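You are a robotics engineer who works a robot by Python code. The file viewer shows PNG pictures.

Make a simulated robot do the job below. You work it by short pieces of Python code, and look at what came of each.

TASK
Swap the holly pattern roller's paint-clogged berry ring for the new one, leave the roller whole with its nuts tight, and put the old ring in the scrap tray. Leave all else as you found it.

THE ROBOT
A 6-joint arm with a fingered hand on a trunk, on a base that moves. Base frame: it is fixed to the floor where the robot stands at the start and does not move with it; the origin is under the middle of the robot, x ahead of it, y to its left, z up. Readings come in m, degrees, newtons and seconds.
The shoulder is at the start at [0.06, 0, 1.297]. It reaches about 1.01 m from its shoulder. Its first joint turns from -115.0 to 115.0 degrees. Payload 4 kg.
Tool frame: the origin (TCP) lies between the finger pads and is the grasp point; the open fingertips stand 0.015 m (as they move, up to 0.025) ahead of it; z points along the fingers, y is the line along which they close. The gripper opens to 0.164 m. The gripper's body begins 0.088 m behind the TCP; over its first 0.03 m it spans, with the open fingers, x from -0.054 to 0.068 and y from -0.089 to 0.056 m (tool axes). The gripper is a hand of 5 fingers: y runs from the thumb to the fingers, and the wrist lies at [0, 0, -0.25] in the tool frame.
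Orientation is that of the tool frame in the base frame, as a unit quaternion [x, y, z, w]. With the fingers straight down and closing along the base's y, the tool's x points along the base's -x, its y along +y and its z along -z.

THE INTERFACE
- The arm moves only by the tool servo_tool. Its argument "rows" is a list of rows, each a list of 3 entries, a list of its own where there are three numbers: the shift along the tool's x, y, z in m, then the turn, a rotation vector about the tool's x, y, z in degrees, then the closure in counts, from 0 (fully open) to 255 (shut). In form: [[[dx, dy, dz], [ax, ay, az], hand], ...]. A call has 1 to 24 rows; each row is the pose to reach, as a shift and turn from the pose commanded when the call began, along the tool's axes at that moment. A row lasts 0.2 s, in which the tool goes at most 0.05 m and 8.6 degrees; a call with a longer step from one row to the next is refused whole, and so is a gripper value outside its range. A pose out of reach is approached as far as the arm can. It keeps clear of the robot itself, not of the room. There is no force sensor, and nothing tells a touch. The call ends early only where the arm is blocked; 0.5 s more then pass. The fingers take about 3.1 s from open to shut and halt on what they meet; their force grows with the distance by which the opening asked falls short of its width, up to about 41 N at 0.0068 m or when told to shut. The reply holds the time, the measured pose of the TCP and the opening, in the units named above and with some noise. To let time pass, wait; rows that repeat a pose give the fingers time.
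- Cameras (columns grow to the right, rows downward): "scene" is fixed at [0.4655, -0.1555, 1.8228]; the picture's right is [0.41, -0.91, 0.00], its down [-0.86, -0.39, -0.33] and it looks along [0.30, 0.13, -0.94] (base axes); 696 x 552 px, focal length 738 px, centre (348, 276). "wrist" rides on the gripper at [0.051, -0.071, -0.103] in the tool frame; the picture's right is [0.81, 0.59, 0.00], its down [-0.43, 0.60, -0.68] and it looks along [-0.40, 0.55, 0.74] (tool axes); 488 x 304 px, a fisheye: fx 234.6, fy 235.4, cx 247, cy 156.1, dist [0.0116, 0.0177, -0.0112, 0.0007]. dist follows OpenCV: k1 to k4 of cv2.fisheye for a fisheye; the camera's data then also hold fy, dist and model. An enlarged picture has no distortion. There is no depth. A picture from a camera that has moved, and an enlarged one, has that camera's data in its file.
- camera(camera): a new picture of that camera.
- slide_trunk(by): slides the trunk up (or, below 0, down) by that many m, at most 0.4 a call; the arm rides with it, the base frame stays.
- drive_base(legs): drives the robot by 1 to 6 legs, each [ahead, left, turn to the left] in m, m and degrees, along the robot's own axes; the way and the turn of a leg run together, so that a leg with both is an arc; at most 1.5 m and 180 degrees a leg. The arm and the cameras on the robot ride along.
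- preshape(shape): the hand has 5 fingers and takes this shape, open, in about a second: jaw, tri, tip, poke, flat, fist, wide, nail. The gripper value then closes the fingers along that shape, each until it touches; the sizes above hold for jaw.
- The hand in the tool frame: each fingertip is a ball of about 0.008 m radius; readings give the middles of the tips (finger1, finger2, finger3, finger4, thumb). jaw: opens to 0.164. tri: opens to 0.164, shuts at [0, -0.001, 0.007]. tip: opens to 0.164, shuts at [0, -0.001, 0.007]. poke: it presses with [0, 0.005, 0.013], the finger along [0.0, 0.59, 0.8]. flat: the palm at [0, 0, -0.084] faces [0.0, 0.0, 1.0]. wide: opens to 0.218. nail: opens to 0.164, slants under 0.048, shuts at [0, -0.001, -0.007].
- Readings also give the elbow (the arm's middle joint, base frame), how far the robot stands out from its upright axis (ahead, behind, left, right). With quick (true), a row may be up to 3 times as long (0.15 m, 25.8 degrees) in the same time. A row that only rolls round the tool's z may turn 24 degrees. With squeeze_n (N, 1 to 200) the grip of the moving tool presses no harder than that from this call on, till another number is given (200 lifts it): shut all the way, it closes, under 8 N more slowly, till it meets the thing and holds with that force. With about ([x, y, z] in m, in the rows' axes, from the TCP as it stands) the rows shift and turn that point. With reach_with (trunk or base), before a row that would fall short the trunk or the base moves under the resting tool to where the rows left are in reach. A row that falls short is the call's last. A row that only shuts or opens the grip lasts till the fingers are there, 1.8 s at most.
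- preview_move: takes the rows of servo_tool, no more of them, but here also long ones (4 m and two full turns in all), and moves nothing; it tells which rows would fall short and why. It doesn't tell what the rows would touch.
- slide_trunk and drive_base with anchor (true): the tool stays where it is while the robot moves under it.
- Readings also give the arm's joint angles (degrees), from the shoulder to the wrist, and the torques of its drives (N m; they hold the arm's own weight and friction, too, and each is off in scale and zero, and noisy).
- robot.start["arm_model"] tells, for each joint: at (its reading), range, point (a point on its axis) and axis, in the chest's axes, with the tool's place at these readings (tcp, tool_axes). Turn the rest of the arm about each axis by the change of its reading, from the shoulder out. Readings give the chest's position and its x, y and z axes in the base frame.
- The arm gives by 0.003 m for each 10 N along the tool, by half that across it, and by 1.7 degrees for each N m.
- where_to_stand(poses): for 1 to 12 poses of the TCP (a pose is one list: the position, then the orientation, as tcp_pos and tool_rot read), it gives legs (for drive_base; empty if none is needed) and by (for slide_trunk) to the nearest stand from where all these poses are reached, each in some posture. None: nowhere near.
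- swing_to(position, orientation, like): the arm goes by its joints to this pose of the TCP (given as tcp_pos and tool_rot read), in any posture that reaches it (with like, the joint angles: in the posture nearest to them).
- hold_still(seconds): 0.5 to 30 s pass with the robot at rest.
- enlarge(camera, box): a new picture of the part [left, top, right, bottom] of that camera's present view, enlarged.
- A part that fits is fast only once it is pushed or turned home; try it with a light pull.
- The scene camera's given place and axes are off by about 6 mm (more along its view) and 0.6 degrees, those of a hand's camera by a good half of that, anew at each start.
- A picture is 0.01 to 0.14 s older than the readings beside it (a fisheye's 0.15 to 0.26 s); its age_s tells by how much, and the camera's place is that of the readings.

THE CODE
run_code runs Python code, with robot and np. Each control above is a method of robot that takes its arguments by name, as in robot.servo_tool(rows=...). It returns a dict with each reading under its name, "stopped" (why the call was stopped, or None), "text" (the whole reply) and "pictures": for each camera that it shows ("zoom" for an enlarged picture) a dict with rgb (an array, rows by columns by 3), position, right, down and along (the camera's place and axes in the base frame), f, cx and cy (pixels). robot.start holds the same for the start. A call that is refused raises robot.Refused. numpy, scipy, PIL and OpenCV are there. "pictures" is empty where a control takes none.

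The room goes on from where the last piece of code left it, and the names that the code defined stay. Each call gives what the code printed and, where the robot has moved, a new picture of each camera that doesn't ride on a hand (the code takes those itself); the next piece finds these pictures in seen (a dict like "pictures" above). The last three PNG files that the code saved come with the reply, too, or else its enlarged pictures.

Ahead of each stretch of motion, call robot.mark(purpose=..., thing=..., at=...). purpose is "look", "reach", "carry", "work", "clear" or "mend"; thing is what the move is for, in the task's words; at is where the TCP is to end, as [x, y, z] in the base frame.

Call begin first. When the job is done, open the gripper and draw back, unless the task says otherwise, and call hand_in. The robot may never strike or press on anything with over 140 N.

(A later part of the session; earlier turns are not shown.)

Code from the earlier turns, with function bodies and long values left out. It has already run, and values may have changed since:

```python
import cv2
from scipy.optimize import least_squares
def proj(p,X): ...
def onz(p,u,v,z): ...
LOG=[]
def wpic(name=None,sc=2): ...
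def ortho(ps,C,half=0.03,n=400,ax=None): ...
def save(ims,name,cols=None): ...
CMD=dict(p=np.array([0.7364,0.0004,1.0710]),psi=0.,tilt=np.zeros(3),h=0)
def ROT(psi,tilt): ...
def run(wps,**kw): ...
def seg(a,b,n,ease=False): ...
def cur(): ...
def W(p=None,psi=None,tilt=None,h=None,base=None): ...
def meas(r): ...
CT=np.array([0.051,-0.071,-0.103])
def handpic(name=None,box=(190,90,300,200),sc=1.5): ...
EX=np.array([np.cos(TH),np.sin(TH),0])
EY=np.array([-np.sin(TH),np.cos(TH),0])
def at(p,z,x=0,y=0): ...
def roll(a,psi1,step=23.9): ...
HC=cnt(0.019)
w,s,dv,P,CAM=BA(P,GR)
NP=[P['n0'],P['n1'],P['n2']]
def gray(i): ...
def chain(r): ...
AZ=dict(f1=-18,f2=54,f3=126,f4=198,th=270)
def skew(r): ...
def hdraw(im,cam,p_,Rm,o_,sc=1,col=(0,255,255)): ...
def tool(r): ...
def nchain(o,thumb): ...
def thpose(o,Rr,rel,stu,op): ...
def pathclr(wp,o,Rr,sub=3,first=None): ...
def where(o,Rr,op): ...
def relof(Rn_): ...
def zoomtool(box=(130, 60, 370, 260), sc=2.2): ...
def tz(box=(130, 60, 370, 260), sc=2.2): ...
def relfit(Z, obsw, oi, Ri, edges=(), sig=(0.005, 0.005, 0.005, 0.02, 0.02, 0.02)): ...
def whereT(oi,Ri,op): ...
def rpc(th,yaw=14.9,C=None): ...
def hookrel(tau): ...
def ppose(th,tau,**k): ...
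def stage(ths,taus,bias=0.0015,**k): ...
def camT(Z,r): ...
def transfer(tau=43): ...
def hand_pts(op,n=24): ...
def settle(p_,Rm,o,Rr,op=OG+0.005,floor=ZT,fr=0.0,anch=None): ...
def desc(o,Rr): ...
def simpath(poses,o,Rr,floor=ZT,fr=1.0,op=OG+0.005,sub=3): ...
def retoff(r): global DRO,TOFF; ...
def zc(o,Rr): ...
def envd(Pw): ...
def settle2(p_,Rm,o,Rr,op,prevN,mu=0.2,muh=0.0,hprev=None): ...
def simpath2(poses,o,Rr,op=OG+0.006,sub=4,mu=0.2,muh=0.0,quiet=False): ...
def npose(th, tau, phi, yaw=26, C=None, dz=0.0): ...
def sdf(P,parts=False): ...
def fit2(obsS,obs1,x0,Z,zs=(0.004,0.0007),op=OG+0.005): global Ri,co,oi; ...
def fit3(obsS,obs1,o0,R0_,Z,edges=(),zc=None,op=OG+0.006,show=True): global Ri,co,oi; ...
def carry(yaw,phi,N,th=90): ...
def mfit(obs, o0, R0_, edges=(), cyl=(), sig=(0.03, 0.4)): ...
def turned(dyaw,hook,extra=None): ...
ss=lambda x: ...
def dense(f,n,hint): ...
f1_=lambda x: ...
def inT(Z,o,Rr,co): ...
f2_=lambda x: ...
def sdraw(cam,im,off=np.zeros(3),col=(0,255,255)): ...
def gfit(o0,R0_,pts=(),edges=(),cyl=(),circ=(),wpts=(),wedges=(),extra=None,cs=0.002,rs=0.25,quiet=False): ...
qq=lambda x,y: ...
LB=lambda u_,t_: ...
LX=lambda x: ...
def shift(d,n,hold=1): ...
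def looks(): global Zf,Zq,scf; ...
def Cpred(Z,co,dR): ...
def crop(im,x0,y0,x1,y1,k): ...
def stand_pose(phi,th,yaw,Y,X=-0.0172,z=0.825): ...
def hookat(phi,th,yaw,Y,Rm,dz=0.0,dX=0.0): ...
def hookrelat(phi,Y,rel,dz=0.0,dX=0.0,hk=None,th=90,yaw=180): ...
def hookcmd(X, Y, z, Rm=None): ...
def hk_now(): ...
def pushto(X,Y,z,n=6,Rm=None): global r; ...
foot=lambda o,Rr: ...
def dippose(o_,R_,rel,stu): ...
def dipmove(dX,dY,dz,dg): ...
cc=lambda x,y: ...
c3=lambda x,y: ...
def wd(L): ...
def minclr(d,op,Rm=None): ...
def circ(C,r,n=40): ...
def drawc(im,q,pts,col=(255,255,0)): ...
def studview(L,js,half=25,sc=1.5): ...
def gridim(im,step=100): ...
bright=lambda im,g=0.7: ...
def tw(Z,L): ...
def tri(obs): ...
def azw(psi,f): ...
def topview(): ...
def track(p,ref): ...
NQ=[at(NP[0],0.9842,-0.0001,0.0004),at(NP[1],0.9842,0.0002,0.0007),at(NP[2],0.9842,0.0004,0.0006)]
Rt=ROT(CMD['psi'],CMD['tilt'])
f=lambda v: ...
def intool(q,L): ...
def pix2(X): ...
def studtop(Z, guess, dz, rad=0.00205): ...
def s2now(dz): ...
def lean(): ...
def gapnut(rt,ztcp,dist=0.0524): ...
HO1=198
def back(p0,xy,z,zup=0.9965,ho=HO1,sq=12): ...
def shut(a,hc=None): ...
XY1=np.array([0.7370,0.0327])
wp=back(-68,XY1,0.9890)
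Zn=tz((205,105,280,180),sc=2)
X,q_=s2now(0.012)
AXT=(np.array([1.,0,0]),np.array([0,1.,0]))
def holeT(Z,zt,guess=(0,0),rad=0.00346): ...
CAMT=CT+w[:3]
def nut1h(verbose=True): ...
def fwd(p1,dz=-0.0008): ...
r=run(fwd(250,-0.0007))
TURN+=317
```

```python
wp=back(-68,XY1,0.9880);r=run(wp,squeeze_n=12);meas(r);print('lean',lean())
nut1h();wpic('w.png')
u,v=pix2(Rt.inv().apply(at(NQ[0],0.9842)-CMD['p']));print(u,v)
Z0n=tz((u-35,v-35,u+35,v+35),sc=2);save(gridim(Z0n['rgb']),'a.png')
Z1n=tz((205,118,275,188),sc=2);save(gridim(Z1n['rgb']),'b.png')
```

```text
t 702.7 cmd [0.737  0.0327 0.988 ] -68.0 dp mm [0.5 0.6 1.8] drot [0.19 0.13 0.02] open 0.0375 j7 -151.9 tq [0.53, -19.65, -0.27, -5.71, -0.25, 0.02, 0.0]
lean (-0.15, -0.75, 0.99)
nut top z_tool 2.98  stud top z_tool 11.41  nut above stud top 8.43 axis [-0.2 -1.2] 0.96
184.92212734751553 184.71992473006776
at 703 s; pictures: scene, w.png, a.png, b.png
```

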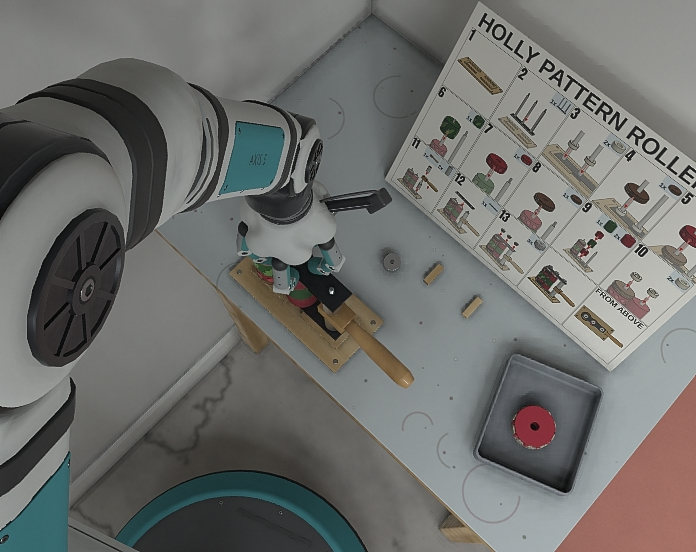

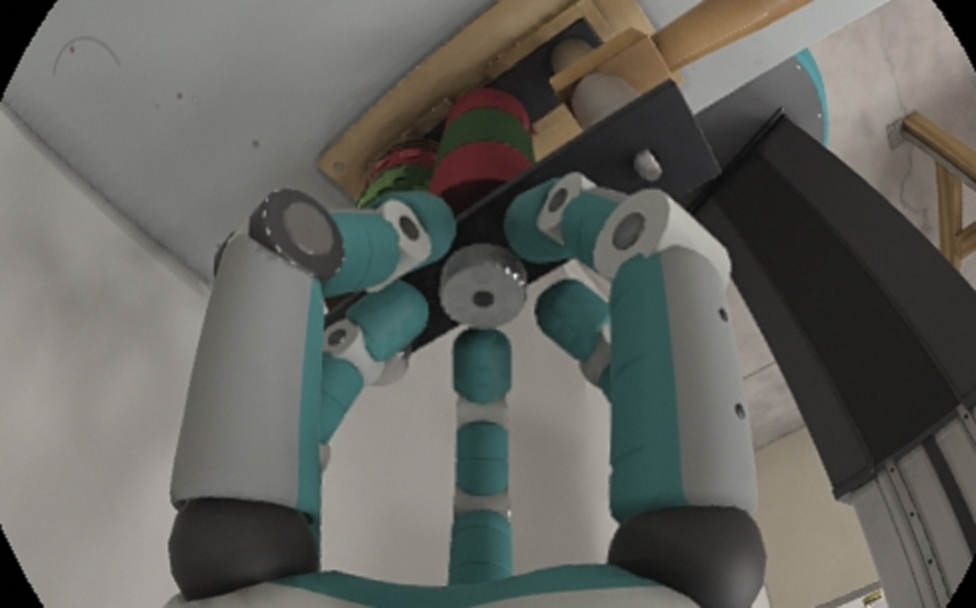

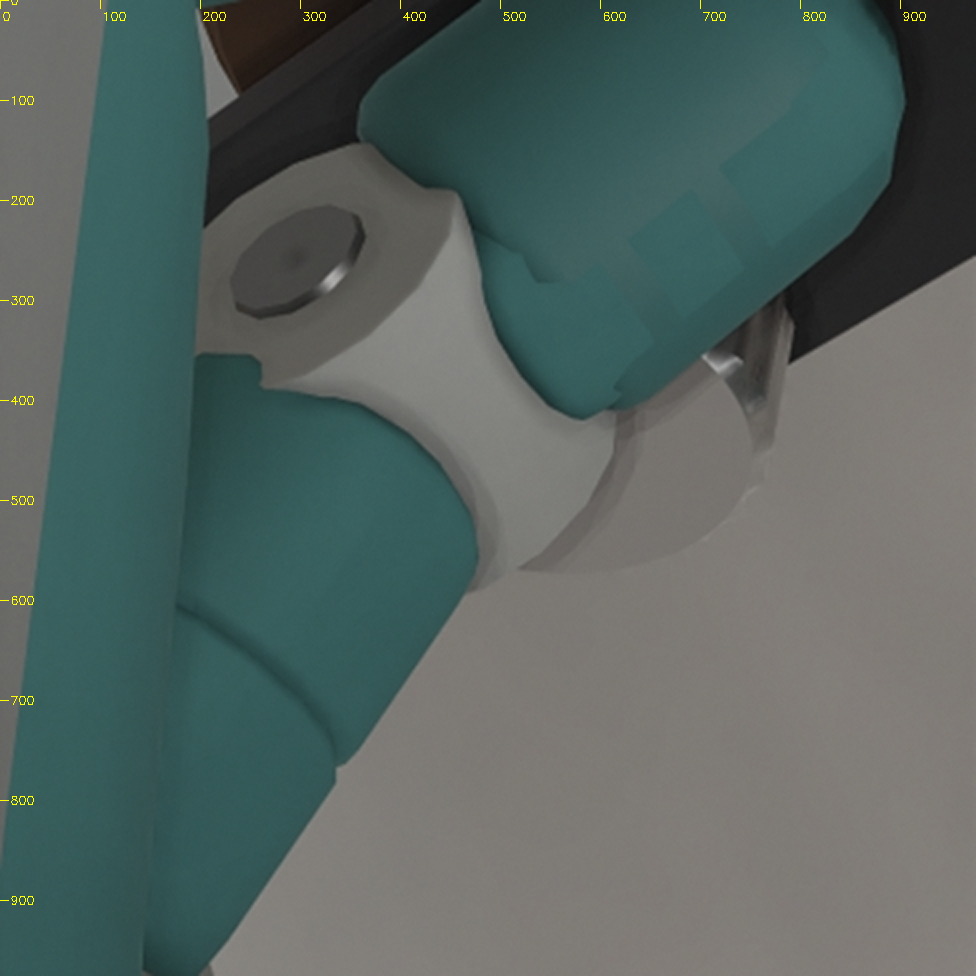

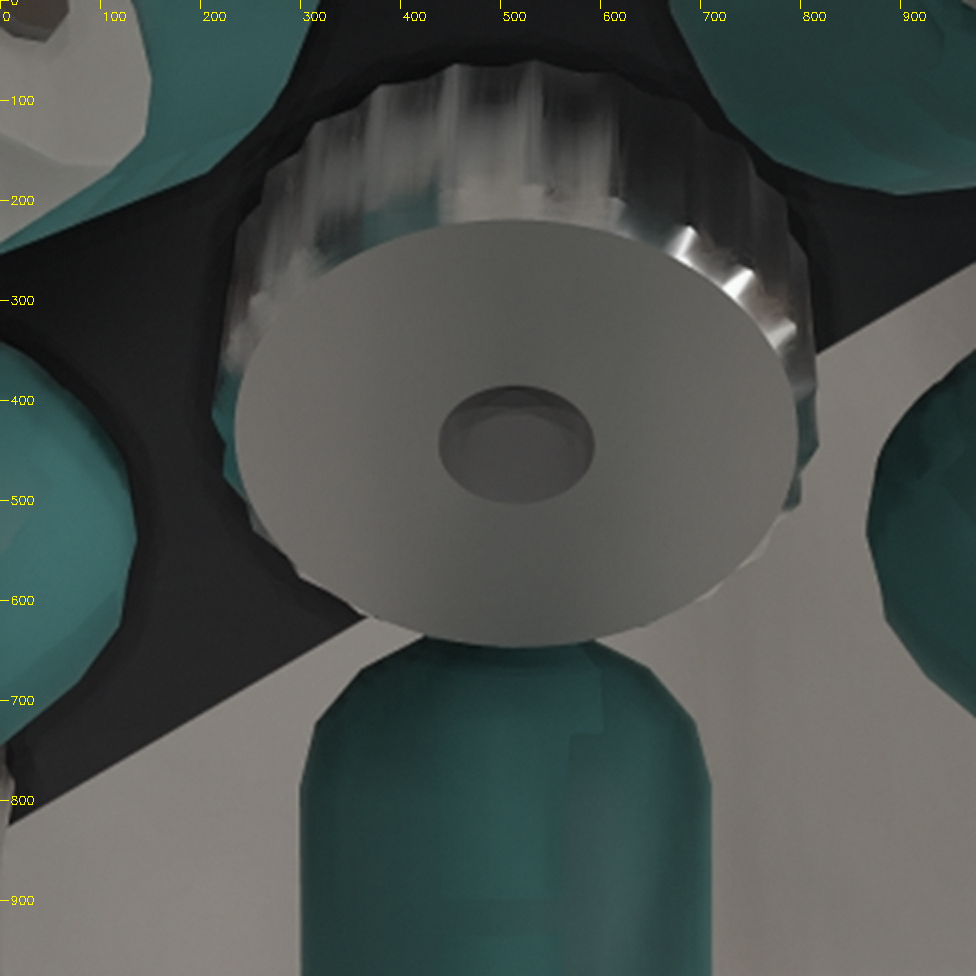

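```python
def circfit(Z,c,zt,R0_,angs,span=0.0006,Rfix=None,show=None):
    # edge points of a circle on the tool plane zt, by the largest radial gradient
    g=cv2.GaussianBlur(Z['rgb'].astype(np.float32),(0,0),1.2);c=np.array(c[:2],float);Rr=R0_
    for it in range(3):
        pts=[];rs=np.linspace(-span,span,61)+Rr
        for a in np.radians(angs):
            prof=0
            for da in np.radians([-1,0,1]):
                Q=np.c_[c[0]+rs*np.cos(a+da),c[1]+rs*np.sin(a+da),zt+0*rs];uv=(proj(Z,Q)-.5).astype(np.float32)
                prof=prof+cv2.remap(g,uv[None,:,0],uv[None,:,1],cv2.INTER_LINEAR)[0]
            gr=np.linalg.norm(prof[4:]-prof[:-4],axis=1);k=gr.argmax()+2
            pts.append([c[0]+rs[k]*np.cos(a),c[1]+rs[k]*np.sin(a)])
        pts=np.array(pts)
        so=least_squares(lambda x:(np.linalg.norm(pts-x[:2],axis=1)-(Rfix or x[2]))/4e-5,[c[0],c[1],Rr],loss='cauchy',x_scale=1e-3)
        c=so.x[:2];Rr=Rfix or so.x[2];span=0.0003
    if show is not None:
        im=ortho(Z,np.r_[c,zt],0.016,640,ax=AXT);im=np.clip((im.astype(float)-60)*3,0,255).astype(np.uint8)
        for p in pts: cv2.circle(im,(int((p[0]-c[0])/5e-5+320),int((p[1]-c[1])/5e-5+320)),1,(255,0,0),-1)
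        show.append(im)
    return np.r_[c,zt],Rr,np.median(abs(so.fun))*4e-2
sh=[]
c1,R1,e=circfit(Z1n,onz(Z1n,517,444,0.003),0.003,0.0125,np.arange(0,360,5),show=sh);print(f(c1),R1,e)
ch,Rh,e=circfit(Z1n,onz(Z1n,517,444,0.003),0.003,0.00346,np.arange(0,360,5));print(f(ch),Rh,e)
A=np.array([onz(Z0n,*p,0.0037) for p in [(743,405),(752,440),(750,475),(740,500),(720,528),(680,555),(640,567),(590,572),(540,571)]])
so=least_squares(lambda x:np.linalg.norm(A[:,:2]-x,axis=1)-R1,Rt.inv().apply(0.0524*EY)[:2]);an=np.degrees(np.arctan2(A[:,1]-so.x[1],A[:,0]-so.x[0]));print(f(np.r_[so.x,0]),so.fun*1000,an)
an=np.unwrap(an,period=360)
c0,_,e=circfit(Z0n,so.x,0.0037,R1,np.arange(an.min(),an.max(),3),span=0.0004,Rfix=R1,show=sh);print(f(c0),e)
s_,q_=s2now(0.0114);print(f(s_));save(sh,'a.png')
```

```text
[-0.1 -1.2] 0.012283014343712794 0.019260055835131767
[-0.1 -1.3] 0.003414971417479725 0.007387312175938936
[ 1.1 49.5] [ 0.0084 -0.1002 -0.1003 -0.0707  0.1076  0.2254  0.109  -0.1199 -0.1782] [ 24.815   38.4294  52.6338  63.5775  76.9753  93.5265 105.9873 119.999  133.6396]
[ 1.2 49.6] 0.020520085438293156
[  0.3 -61.5]
at 703 s; pictures: a.png
```

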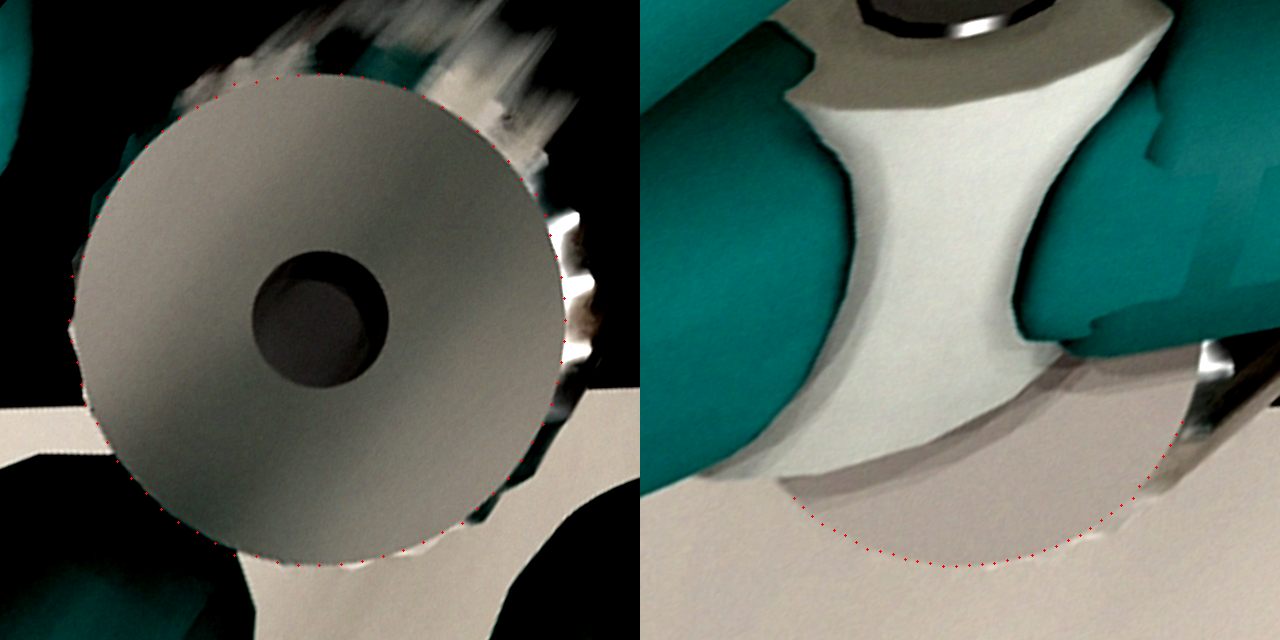

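```python
def left1():
    Z1=tz((205,118,275,188),sc=2);h_=holeT(Z1,0.003)
    c1,R1,e=circfit(Z1,h_,0.003,0.01228,np.arange(0,360,5));ch,Rh,_=circfit(Z1,h_,0.003,0.00341,np.arange(0,360,5),span=0.0003);c1=(c1+ch)/2
    Z0=tz((150,150,220,220),sc=2);s_,q_=s2now(0.012)
    ft=lambda v:np.array([Rt.apply(v)@EX,Rt.apply(v)@EY])
    dv=lambda p:(p-CAMT)/(p-CAMT)[2]
    t1=(ft(dv(s_))[1]*(0.013-CAMT[2])+0.0603)/ft(dv(c1))[1];Rn=R1*t1/(0.003-CAMT[2])
    z0=left1.z0;g=CAMT+dv(c1)*t1+Rt.inv().apply(0.0524*EY+0.0004*EX);g[2]=z0
    best=None
    for dx in (-0.0012,-0.0006,0,0.0006,0.0012):
      for dy in (-0.0012,-0.0006,0,0.0006,0.0012):
        c0,_,e=circfit(Z0,g+[dx,dy,0],z0,Rn*(z0-CAMT[2])/(z0-CAMT[2]),np.arange(27,125,3),span=0.0004,Rfix=Rn)
        if best is None or e<best[1]: best=(c0,e)
    sh=[];c0,_,e=circfit(Z0,best[0],z0,Rn,np.arange(27,125,3),span=0.0003,Rfix=Rn,show=sh);save(sh,'a.png')
    def res(x):
        p0=ft(dv(c0))*(x[0]-CAMT[2]);p1=ft(dv(c1))*(x[1]-CAMT[2]);p2=ft(dv(s_))*(x[0]+0.0077-CAMT[2])
        return np.r_[(p1-(p0*60.3+p2*52.4)/112.7),np.linalg.norm(p0-p2)-0.1127]*1000
    so=least_squares(res,[z0,0.003],x_scale=1e-3);left1.z0=so.x[0]
    print('nut0 z_tool %.2f nut1 z_tool %.2f left %.2f'%(so.x[0]*1000,so.x[1]*1000,(so.x[0]-so.x[1])*1000),'res',so.fun.round(2),'e %.3f'%e,'axis',f(CAMT+dv(c1)*(so.x[1]-CAMT[2])),'R',round(Rn*1000,2))
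left1.z0=0.0055
left1()
g=CMD['p']+[0,0,-0.0004]
r=run(shut(W(g)),squeeze_n=12)
r=run(fwd(250,-0.0005));meas(r);print(skew(r)[0].mean(),'lean',lean());TURN+=317
if skew(r)[0].mean()>-3.5:
    wp=back(-68,XY1,0.9873);r=run(wp,squeeze_n=12);meas(r);print('lean',lean());left1.z0=0.004;left1()
else: r=run([W(psi=CMD['psi']-6),W(psi=CMD['psi']-6,h=HO1)])
```

```text
nut0 z_tool 5.28 nut1 z_tool 3.24 left 2.04 res [0.09 0.1  0.  ] e 0.017 axis [-0.3 -1.1] R 12.29
t 707.3 cmd [0.737  0.0327 0.9871] 250.0 dp mm [-0.1 -1.1  0.3] drot [-0.16 -0.03 -0.11] open 0.0258 j7 165.5 tq [-0.84, -21.17, -0.22, -7.03, -0.16, -0.27, 0.04]
0.4871183282443951 lean (0.45, -0.7, 0.99)
t 711.9 cmd [0.737  0.0327 0.9873] -68.0 dp mm [1.4 0.3 0.8] drot [0.41 0.   0.17] open 0.0373 j7 -151.9 tq [-0.46, -19.15, 0.09, -5.55, -0.27, -0.14, 0.08]
lean (-0.25, -0.7, 1.0)
nut0 z_tool 3.49 nut1 z_tool 2.31 left 1.18 res [0.13 0.15 0.  ] e 0.017 axis [-0.9 -0.6] R 12.28
at 712 s; pictures: scene, a.png
```

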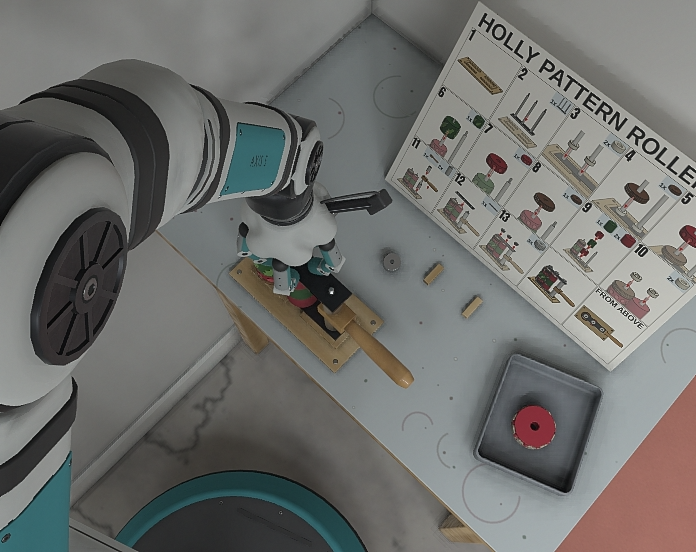

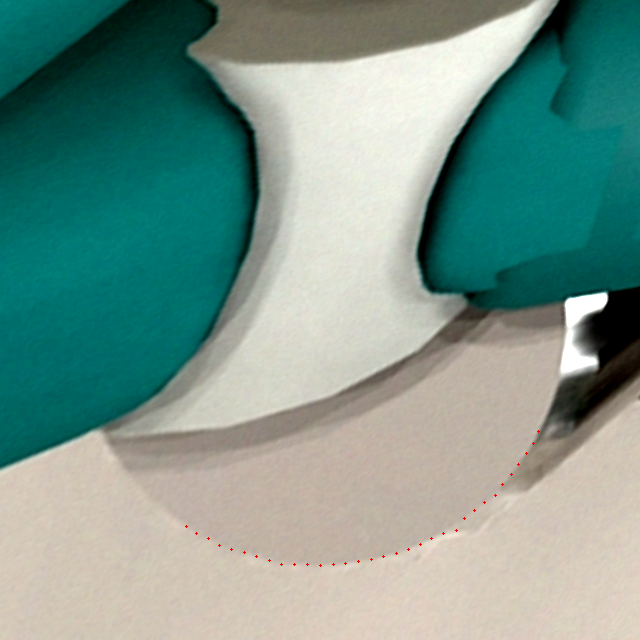

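```python
def feel(p1,step=15,thr=-3.0,dzdeg=0.0,pics=None):
    # turn on in short steps till the fingers load up; returns True at the seat
    while CMD['psi']<p1-0.5:
        s=min(step,p1-CMD['psi']);r=run([W(CMD['p']+[0,0,-dzdeg*s],psi=CMD['psi']+s)]);sk=skew(r)
        print('psi %.0f skew %.1f tz %.1f j7 %.2f j2 %.1f t %.1f'%(CMD['psi'],sk[0].mean(),sk[1].mean(),r['joint torques'][6],r['joint torques'][1],r['time_s']),sk[0].round(0))
        if sk[0].mean()<=thr: return True
    return False
g=np.array([XY1[0]-0.0004,XY1[1]-0.0002,0.9871])
r=run(shut(W(g)),squeeze_n=10);print(skew(r)[0].mean())
r=run(fwd(205,-0.0003));meas(r);print(skew(r)[0].mean(),'lean',lean())
seat=skew(r)[0].mean()<=-3 or feel(250)
TURN+=CMD['psi']+67
if not seat:
    wp=back(-68,g[:2],0.9872);r=run(wp);meas(r);print('lean',lean());left1.z0=0.0035;left1()
else: print('SEAT',lean());handpic('a.png')
```

```text
-0.0030716866397085597
t 716.3 cmd [0.7366 0.0325 0.9868] 205.0 dp mm [0.4 0.8 0.5] drot [-0.11  0.02  0.07] open 0.024 j7 120.9 tq [-0.43, -20.36, -0.12, -6.01, -0.22, 0.29, 0.01]
-0.03492404355077383 lean (-0.7, -0.1, 0.99)
psi 220 skew -0.7 tz 6.1 j7 0.07 j2 -20.4 t 716.8 [-2. -1.  0. -1.  1.]
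psi 235 skew -0.7 tz 6.1 j7 0.07 j2 -20.9 t 717.6 [-2. -1.  0. -1.  1.]
psi 250 skew -0.7 tz 6.1 j7 0.09 j2 -20.8 t 718.1 [-2. -1.  0. -1.  1.]
t 722.7 cmd [0.7366 0.0325 0.9872] -68.0 dp mm [-1.1 -2.   0.6] drot [-0.06  0.1   0.02] open 0.0363 j7 -152.2 tq [-0.97, -19.19, -0.16, -5.64, -0.17, 0.03, 0.08]
lean (-0.3, -0.1, 0.99)
nut0 z_tool 3.18 nut1 z_tool 2.83 left 0.35 res [0.12 0.14 0.  ] e 0.022 axis [0.5 0.7] R 12.26
at 723 s; pictures: scene, a.png
```

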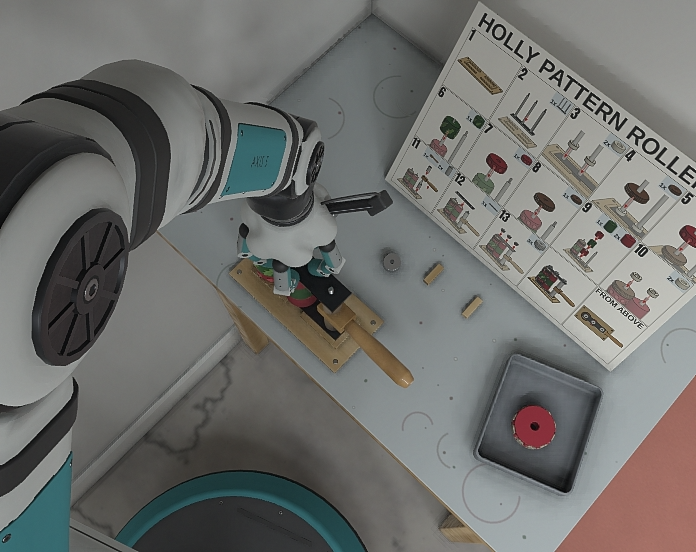

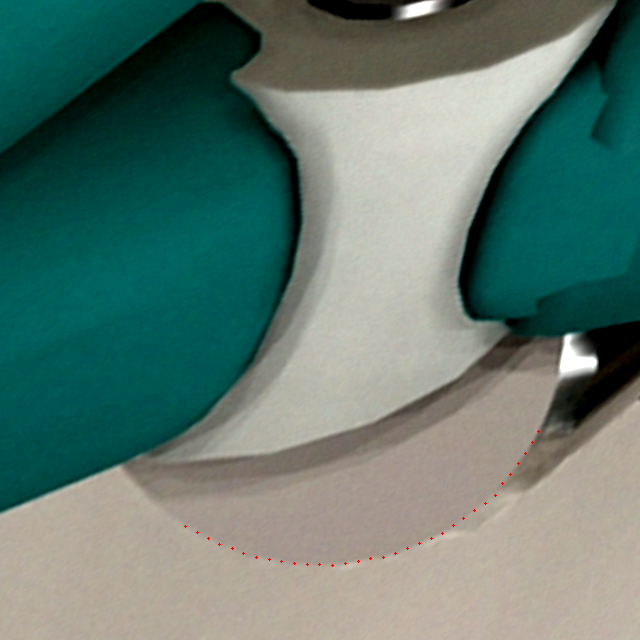

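```python
g=CMD['p']+0.0004*EX+0.0006*EY;g[2]=0.9870
r=run(shut(W(g)),squeeze_n=10);print(skew(r)[0].mean(),'lean',lean())
K0=tz((215,110,275,170),sc=1.2)['rgb']
seat=feel(250,step=15,thr=-2.8)
print('SEAT',seat,'lean',lean(),TURN+CMD['psi']+67)
K1=tz((215,110,275,170),sc=1.2)['rgb'];save([K0,K1],'a.png');wpic('w.png')
```

```text
0.18840467356334328 lean (0.5, -0.1, 0.99)
psi -52 skew -1.1 tz 5.6 j7 0.14 j2 -22.9 t 725.1 [-0. -0. -3. -1. -0.]
psi -36 skew 0.3 tz 6.1 j7 0.15 j2 -22.2 t 725.8 [ 0.  0. -0. -1.  2.]
psi -22 skew 0.2 tz 6.0 j7 0.03 j2 -22.8 t 726.6 [-0. -0.  0. -1.  2.]
psi -6 skew -0.5 tz 6.0 j7 0.04 j2 -22.1 t 727.6 [ 0. -2.  1. -2.  0.]
psi 8 skew 0.7 tz 5.9 j7 0.06 j2 -22.5 t 728.3 [ 3. -0. -1. -1.  2.]
psi 24 skew 0.6 tz 5.9 j7 0.11 j2 -23.0 t 729.2 [ 3. -1. -1. -1.  2.]
psi 38 skew 0.7 tz 6.1 j7 0.08 j2 -21.8 t 729.9 [ 1.  1.  0. -0.  2.]
psi 54 skew 0.4 tz 5.7 j7 0.05 j2 -22.4 t 730.6 [ 0.  2. -1. -2.  2.]
psi 68 skew -0.9 tz 5.6 j7 0.06 j2 -22.8 t 731.3 [-0. -3.  1. -2. -0.]
psi 84 skew 0.1 tz 5.5 j7 0.11 j2 -22.9 t 731.9 [ 0.  1.  0. -2.  1.]
psi 98 skew -0.2 tz 5.9 j7 0.04 j2 -22.1 t 732.6 [ 0.  0. -2. -0.  1.]
psi 114 skew -0.3 tz 6.1 j7 0.11 j2 -22.2 t 733.3 [ 1. -1. -2.  0.  1.]
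psi 128 skew -0.3 tz 6.1 j7 0.05 j2 -22.1 t 734.0 [ 1. -1. -2.  0.  1.]
psi 144 skew -0.3 tz 6.1 j7 0.15 j2 -22.3 t 734.7 [ 1. -1. -2.  0.  1.]
psi 158 skew -1.1 tz 5.9 j7 0.12 j2 -23.0 t 735.5 [-2. -1. -2. -0.  1.]
psi 174 skew -3.2 tz 5.5 j7 0.26 j2 -22.9 t 736.2 [-3. -5. -4. -3.  0.]
SEAT True lean (-0.45, 0.15, 0.99) 1509.5
at 736 s; pictures: scene, a.png, w.png
```

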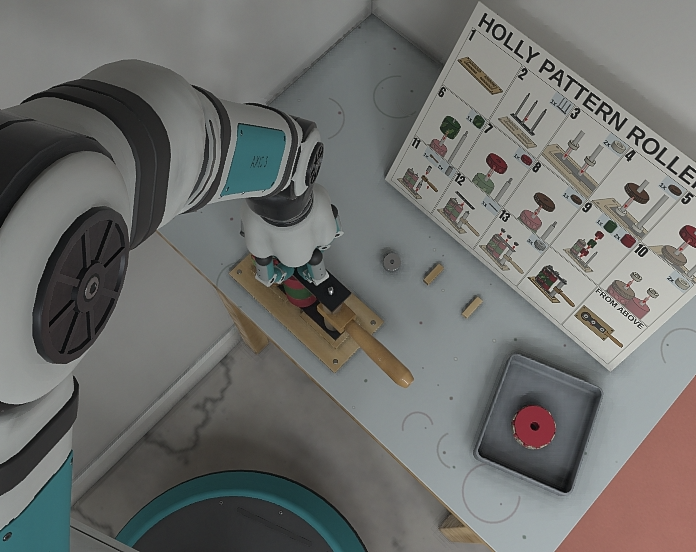

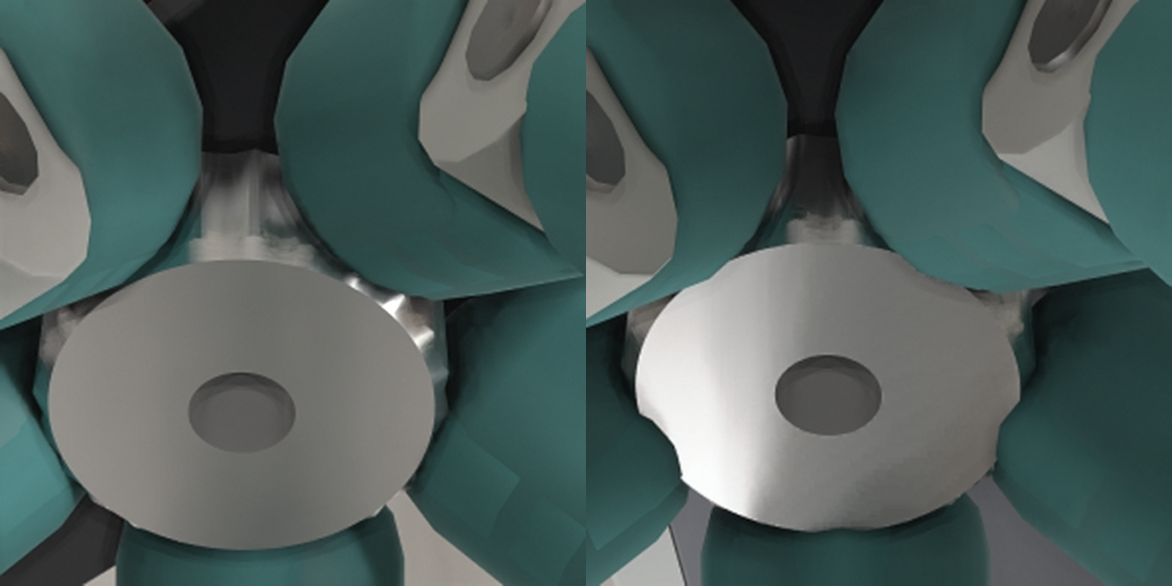

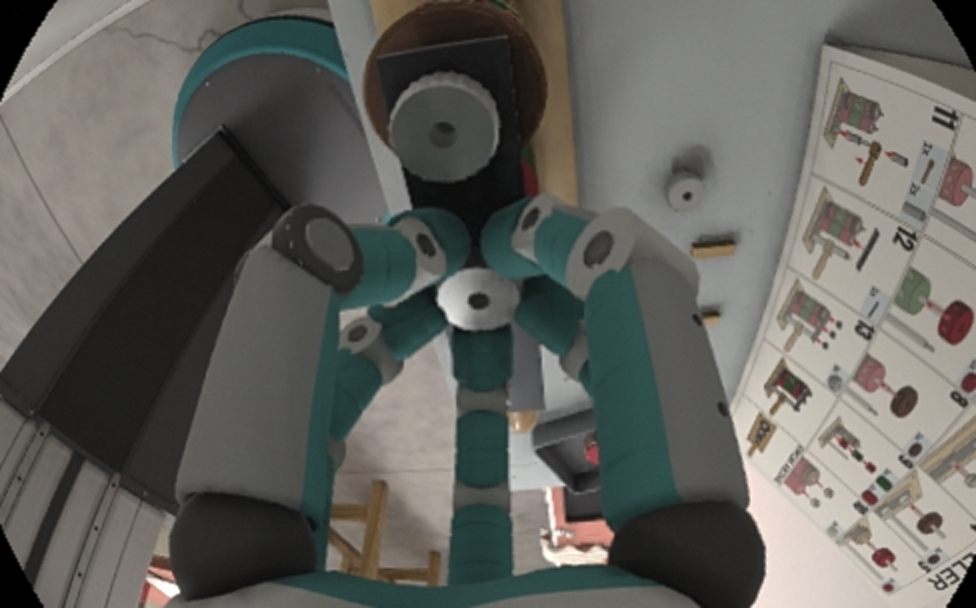

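```python
Ka=tz((200,20,280,180),sc=2)
c=CMD['p'].copy();r=run([W(c-[0,0,0.001],psi=CMD['psi']+0.5),W(c-[0,0,0.002],psi=CMD['psi']+2),W(c-[0,0,0.002],psi=CMD['psi']+4)]);meas(r);print(skew(r),'lean',lean())
Kb=tz((200,20,280,180),sc=2);save([Ka['rgb'][:,200:800],Kb['rgb'][:,200:800]],'a.png')
```

```text
t 737.1 cmd [0.7372 0.0329 0.985 ] 177.5 dp mm [-0.8  0.4  1.6] drot [-0.34 -0.01 -0.25] open 0.0249 j7 93.4 tq [-1.25, -20.81, -0.06, -6.75, 0.26, -0.33, 0.22]
(array([-3.1774, -1.991 , -4.0929, -0.1833,  0.    ]), array([6. , 6. , 6.5, 6.5, 5.4]), array([ 0.1 , -0.24])) lean (-0.35, -0.05, 0.99)
at 737 s; pictures: scene, a.png
```

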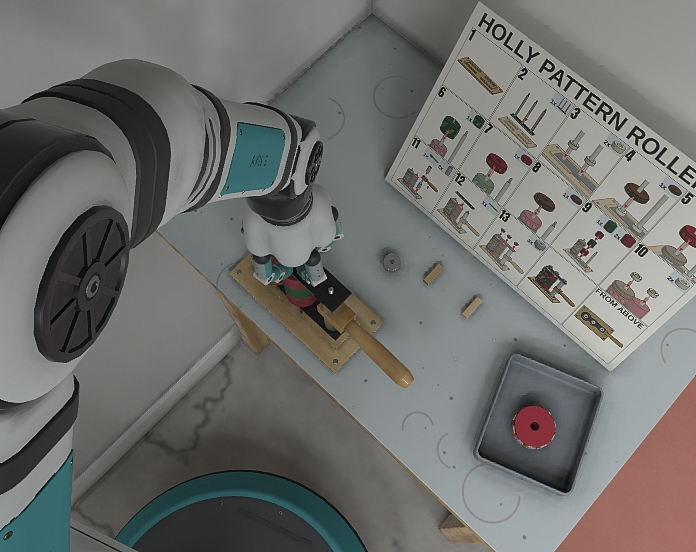

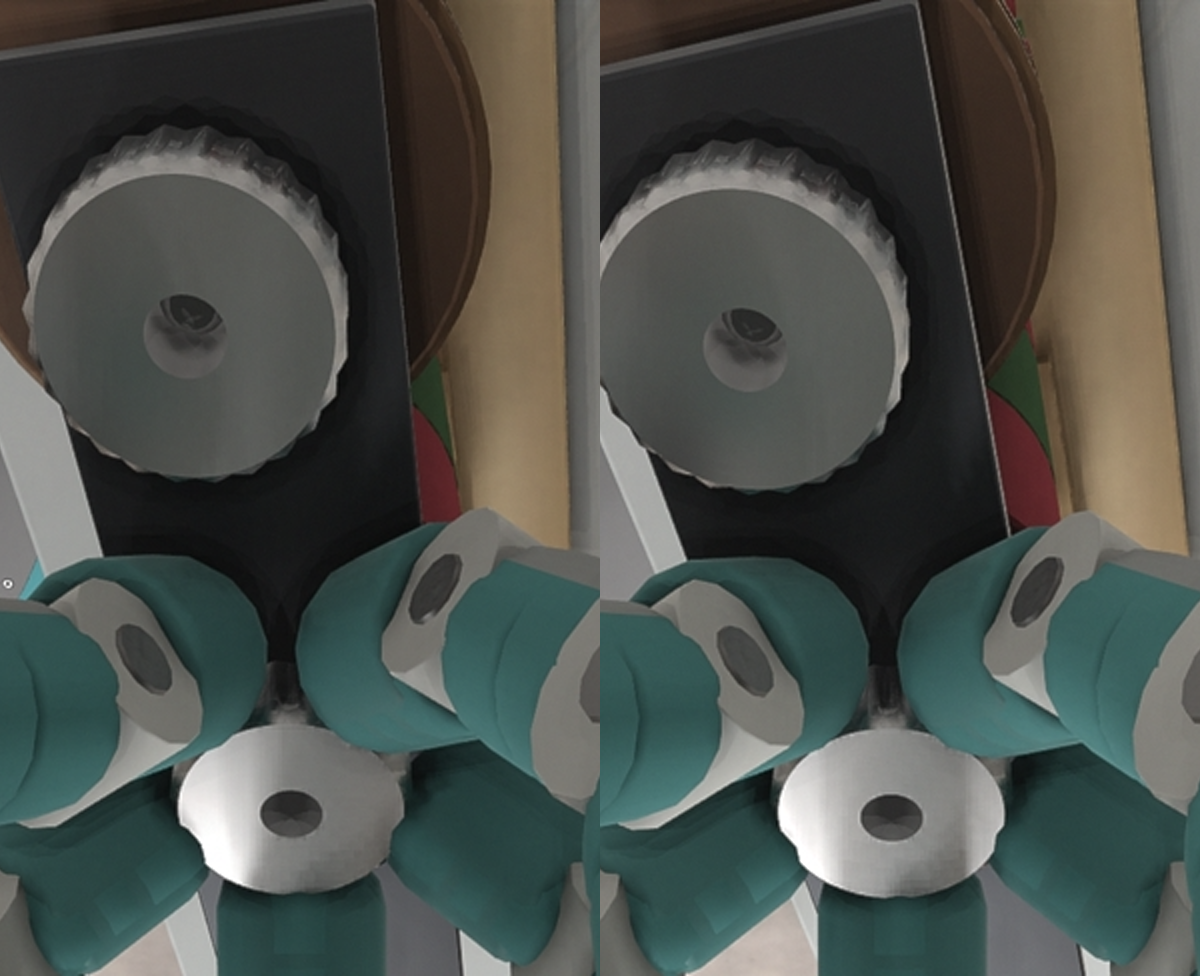

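```python
def knurl(Z,sc=1):
    # the knurl's side unrolled round the nut's axis (tool frame), azimuth -100..-5 deg
    h_=holeT(Z,0.003);a=np.radians(np.linspace(-150,45,975));zs=np.linspace(0.003,0.016,130)
    A,Zz=np.meshgrid(a,zs);Q=np.stack([h_[0]+0.0135*np.cos(A),h_[1]+0.0135*np.sin(A),Zz],-1)
    uv=(proj(Z,Q.reshape(-1,3)).reshape(130,975,2)-.5).astype(np.float32)
    im=bright(cv2.remap(Z['rgb'],uv[...,0],uv[...,1],cv2.INTER_CUBIC),0.6)
    for k in range(0,975,50): im[:6,k]=(255,255,0)
    return im
Kc=tz((215,118,270,178),sc=2)
save([knurl(Ka),knurl(Kb),knurl(Kc)],'a.png',1);save(bright(Kc['rgb']),'b.png')
```

```text
at 737 s; pictures: a.png, b.png
```

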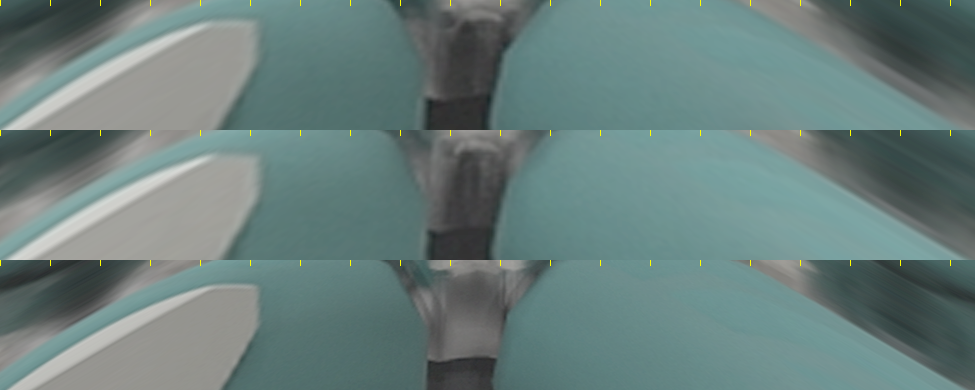

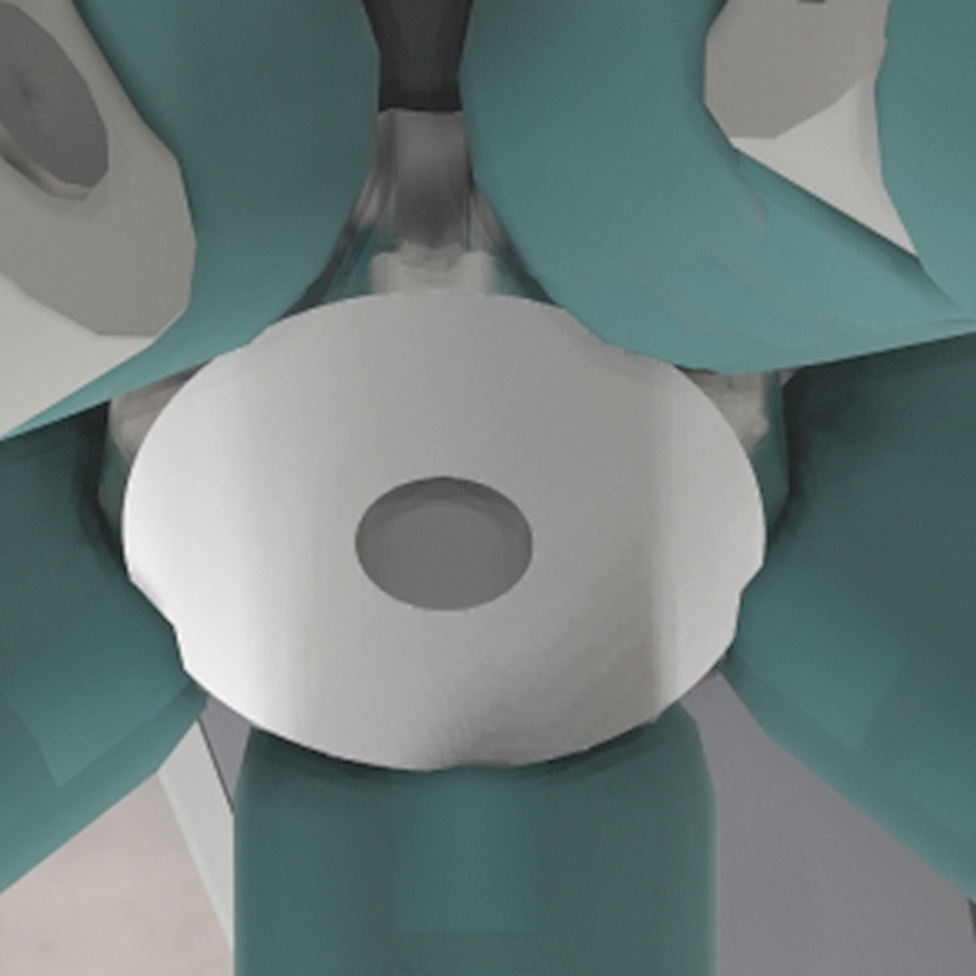

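```python
print({k:round((azw(CMD['psi'],k)-70.9+180)%360-180) for k in AZ})
KS=[knurl(Kc)]
def nudge(d,dz=0.0,sq=None):
    kw={'squeeze_n':sq} if sq else {}
    r=run([W(CMD['p']+[0,0,dz],psi=CMD['psi']+d)],**kw);sk=skew(r);ln=lean()
    KS.append(knurl(tz((215,118,270,178),sc=2)))
    print('psi %.1f skew %.1f tz %.1f j7 %.2f j2 %.1f'%(CMD['psi'],sk[0].mean(),sk[1].mean(),r['joint torques'][6],r['joint torques'][1]),sk[0].round(0),'lean',ln,'j7 angle',r['joint angles'][6])
    return r,ln
r,ln=nudge(6,-0.0005)
if skew(r)[0].mean()>-4.5 and abs(ln[0])<1.2: r,ln=nudge(6)
save([k[:,330:620] for k in KS],'a.png',1)
```

```text
{'f1': -50, 'f2': -122, 'f3': 166, 'f4': 94, 'th': 22}
psi 183.5 skew -1.5 tz 5.9 j7 0.28 j2 -19.6 [-2. -2. -4. -0.  1.] lean (-0.3, -0.1, 0.99) j7 angle 99.3
psi 189.5 skew -0.9 tz 5.9 j7 0.38 j2 -19.6 [ 1. -1. -3. -0. -0.] lean (-0.45, -0.05, 0.99) j7 angle 104.8
at 738 s; pictures: scene, a.png
```

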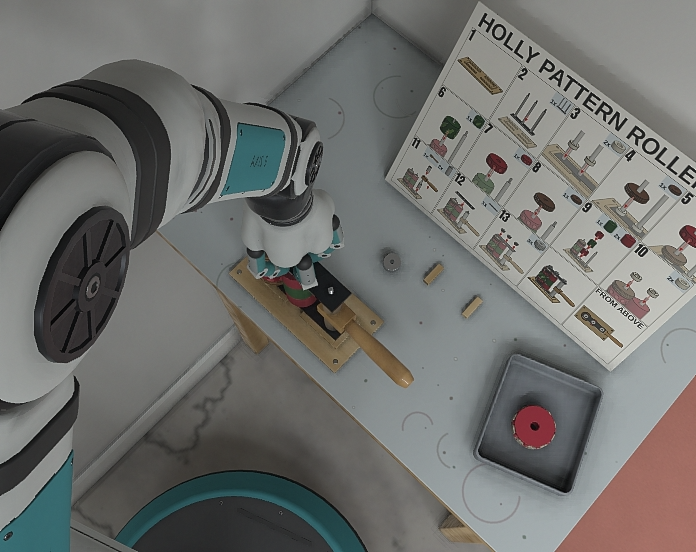

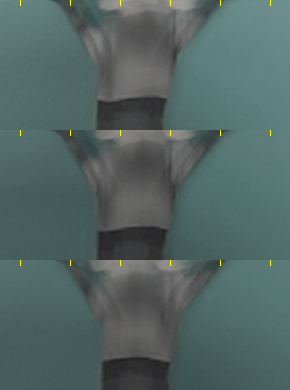

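```python
c=CMD['p'].copy();ps=CMD['psi']
wp=[W([c[0],c[1],0.987],psi=ps-1.5,h=212),W([c[0],c[1],0.993],psi=ps-3,h=HO1+4)]
wp+=[W([c[0],c[1],0.994],psi=170,h=HO1+4),W([c[0],c[1],0.992],psi=152,h=HO1+4),W([c[0],c[1],0.9868],psi=151,h=HO1+4)]
r=run(wp,squeeze_n=18);meas(r);print('lean',lean())
Kd=tz((205,110,280,185),sc=2);save(bright(Kd['rgb']),'b.png');h_=holeT(Kd,0.0028);Rn_=ROT(CMD['psi'],CMD['tilt']);print('nut axis',Rn_.apply(h_)*1000);wpic('w.png')
```

```text
t 740.1 cmd [0.7372 0.0329 0.9868] 151.0 dp mm [ 0.3 -0.1 -0.1] drot [-0.19 -0.17  0.29] open 0.0336 j7 67.4 tq [-0.31, -19.14, -0.17, -5.69, -0.15, -0.11, 0.08]
lean (-0.25, -0.15, 0.99)
nut axis [ 0.2341  1.0216 -2.8   ]
at 740 s; pictures: scene, b.png, w.png
```

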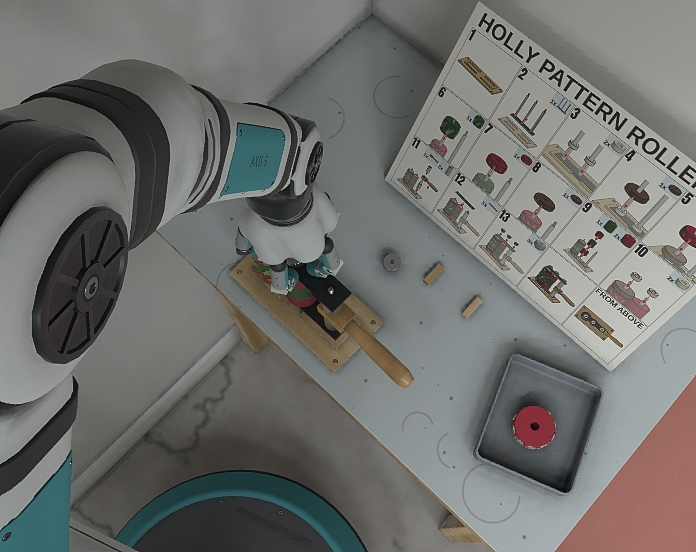

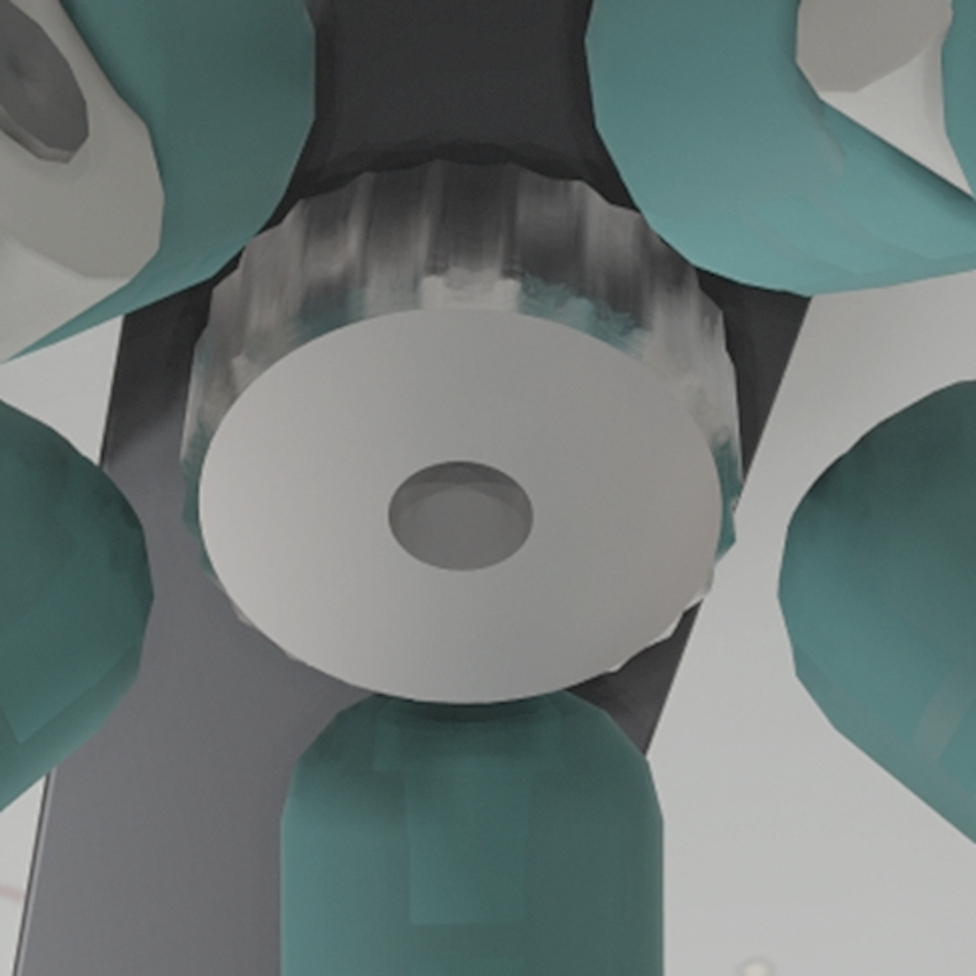

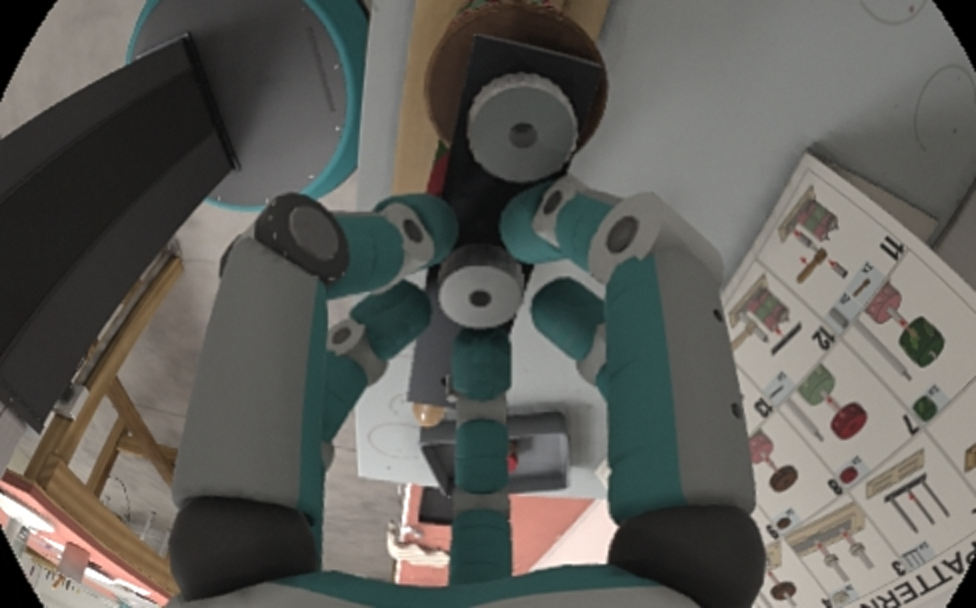

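```python
def both(z1=0.0033):
    Rn_=ROT(CMD['psi'],CMD['tilt']);Z1=tz((205,110,280,185),sc=2);h1=holeT(Z1,z1)
    g=h1+Rn_.inv().apply(0.0524*EY);u,v=pix2(g);Z0=tz((u-40,v-40,u+40,v+40),sc=2);h0=holeT(Z0,z1,g[:2])
    sh=[];a=circfit(Z1,h1,z1,0.0123,np.arange(0,360,4),show=sh);b=circfit(Z0,h0,z1,0.0123,np.arange(0,360,4),show=sh);save(sh,'c.png')
    ah=circfit(Z1,h1,z1,0.00341,np.arange(0,360,4),span=0.0003);bh=circfit(Z0,h0,z1,0.00341,np.arange(0,360,4),span=0.0003)
    print('R1 %.3f R0 %.3f  nut1 above nut0 by %.2f mm; holes %.3f %.3f; dist %.2f'%(a[1]*1000,b[1]*1000,(a[1]/b[1]-1)*(z1-CAMT[2])*1000,ah[1]*1000,bh[1]*1000,1000*np.linalg.norm(a[0]-b[0])))
both()
c=CMD['p'].copy();c[2]=0.9860;c[1]+=0.0004
r=run(shut(W(c),hc=232),squeeze_n=18)
KS=[];r,ln=nudge(2,-0.003)
for k in range(4):
    r,ln=nudge(5)
    if abs(ln[0])>1.3 or r['joint torques'][6]>0.6: break
save([k[:,330:620] for k in KS],'a.png',1)
```

```text
R1 12.266 R0 12.292  nut1 above nut0 by -0.22 mm; holes 3.407 3.423; dist 52.26
psi 154.5 skew -0.4 tz 6.0 j7 0.03 j2 -20.0 [-0.  1. -0. -3.  1.] lean (0.2, -0.05, 0.99) j7 angle 69.9
psi 159.5 skew -2.4 tz 5.6 j7 0.16 j2 -20.3 [-2. -5. -0. -6.  2.] lean (-0.05, -0.05, 1.0) j7 angle 75.0
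psi 164.5 skew -3.1 tz 5.4 j7 0.23 j2 -21.6 [-3. -6. -2. -5.  1.] lean (-0.3, -0.1, 0.99) j7 angle 80.2
psi 169.5 skew -0.1 tz 5.6 j7 0.31 j2 -21.3 [-3.  6. -4. -3.  3.] lean (-0.25, -0.05, 0.99) j7 angle 85.3
psi 174.5 skew 0.3 tz 5.7 j7 0.34 j2 -20.4 [-2.  5.  0. -4.  3.] lean (-0.1, -0.05, 0.99) j7 angle 89.9
at 746 s; pictures: scene, c.png, a.png
```

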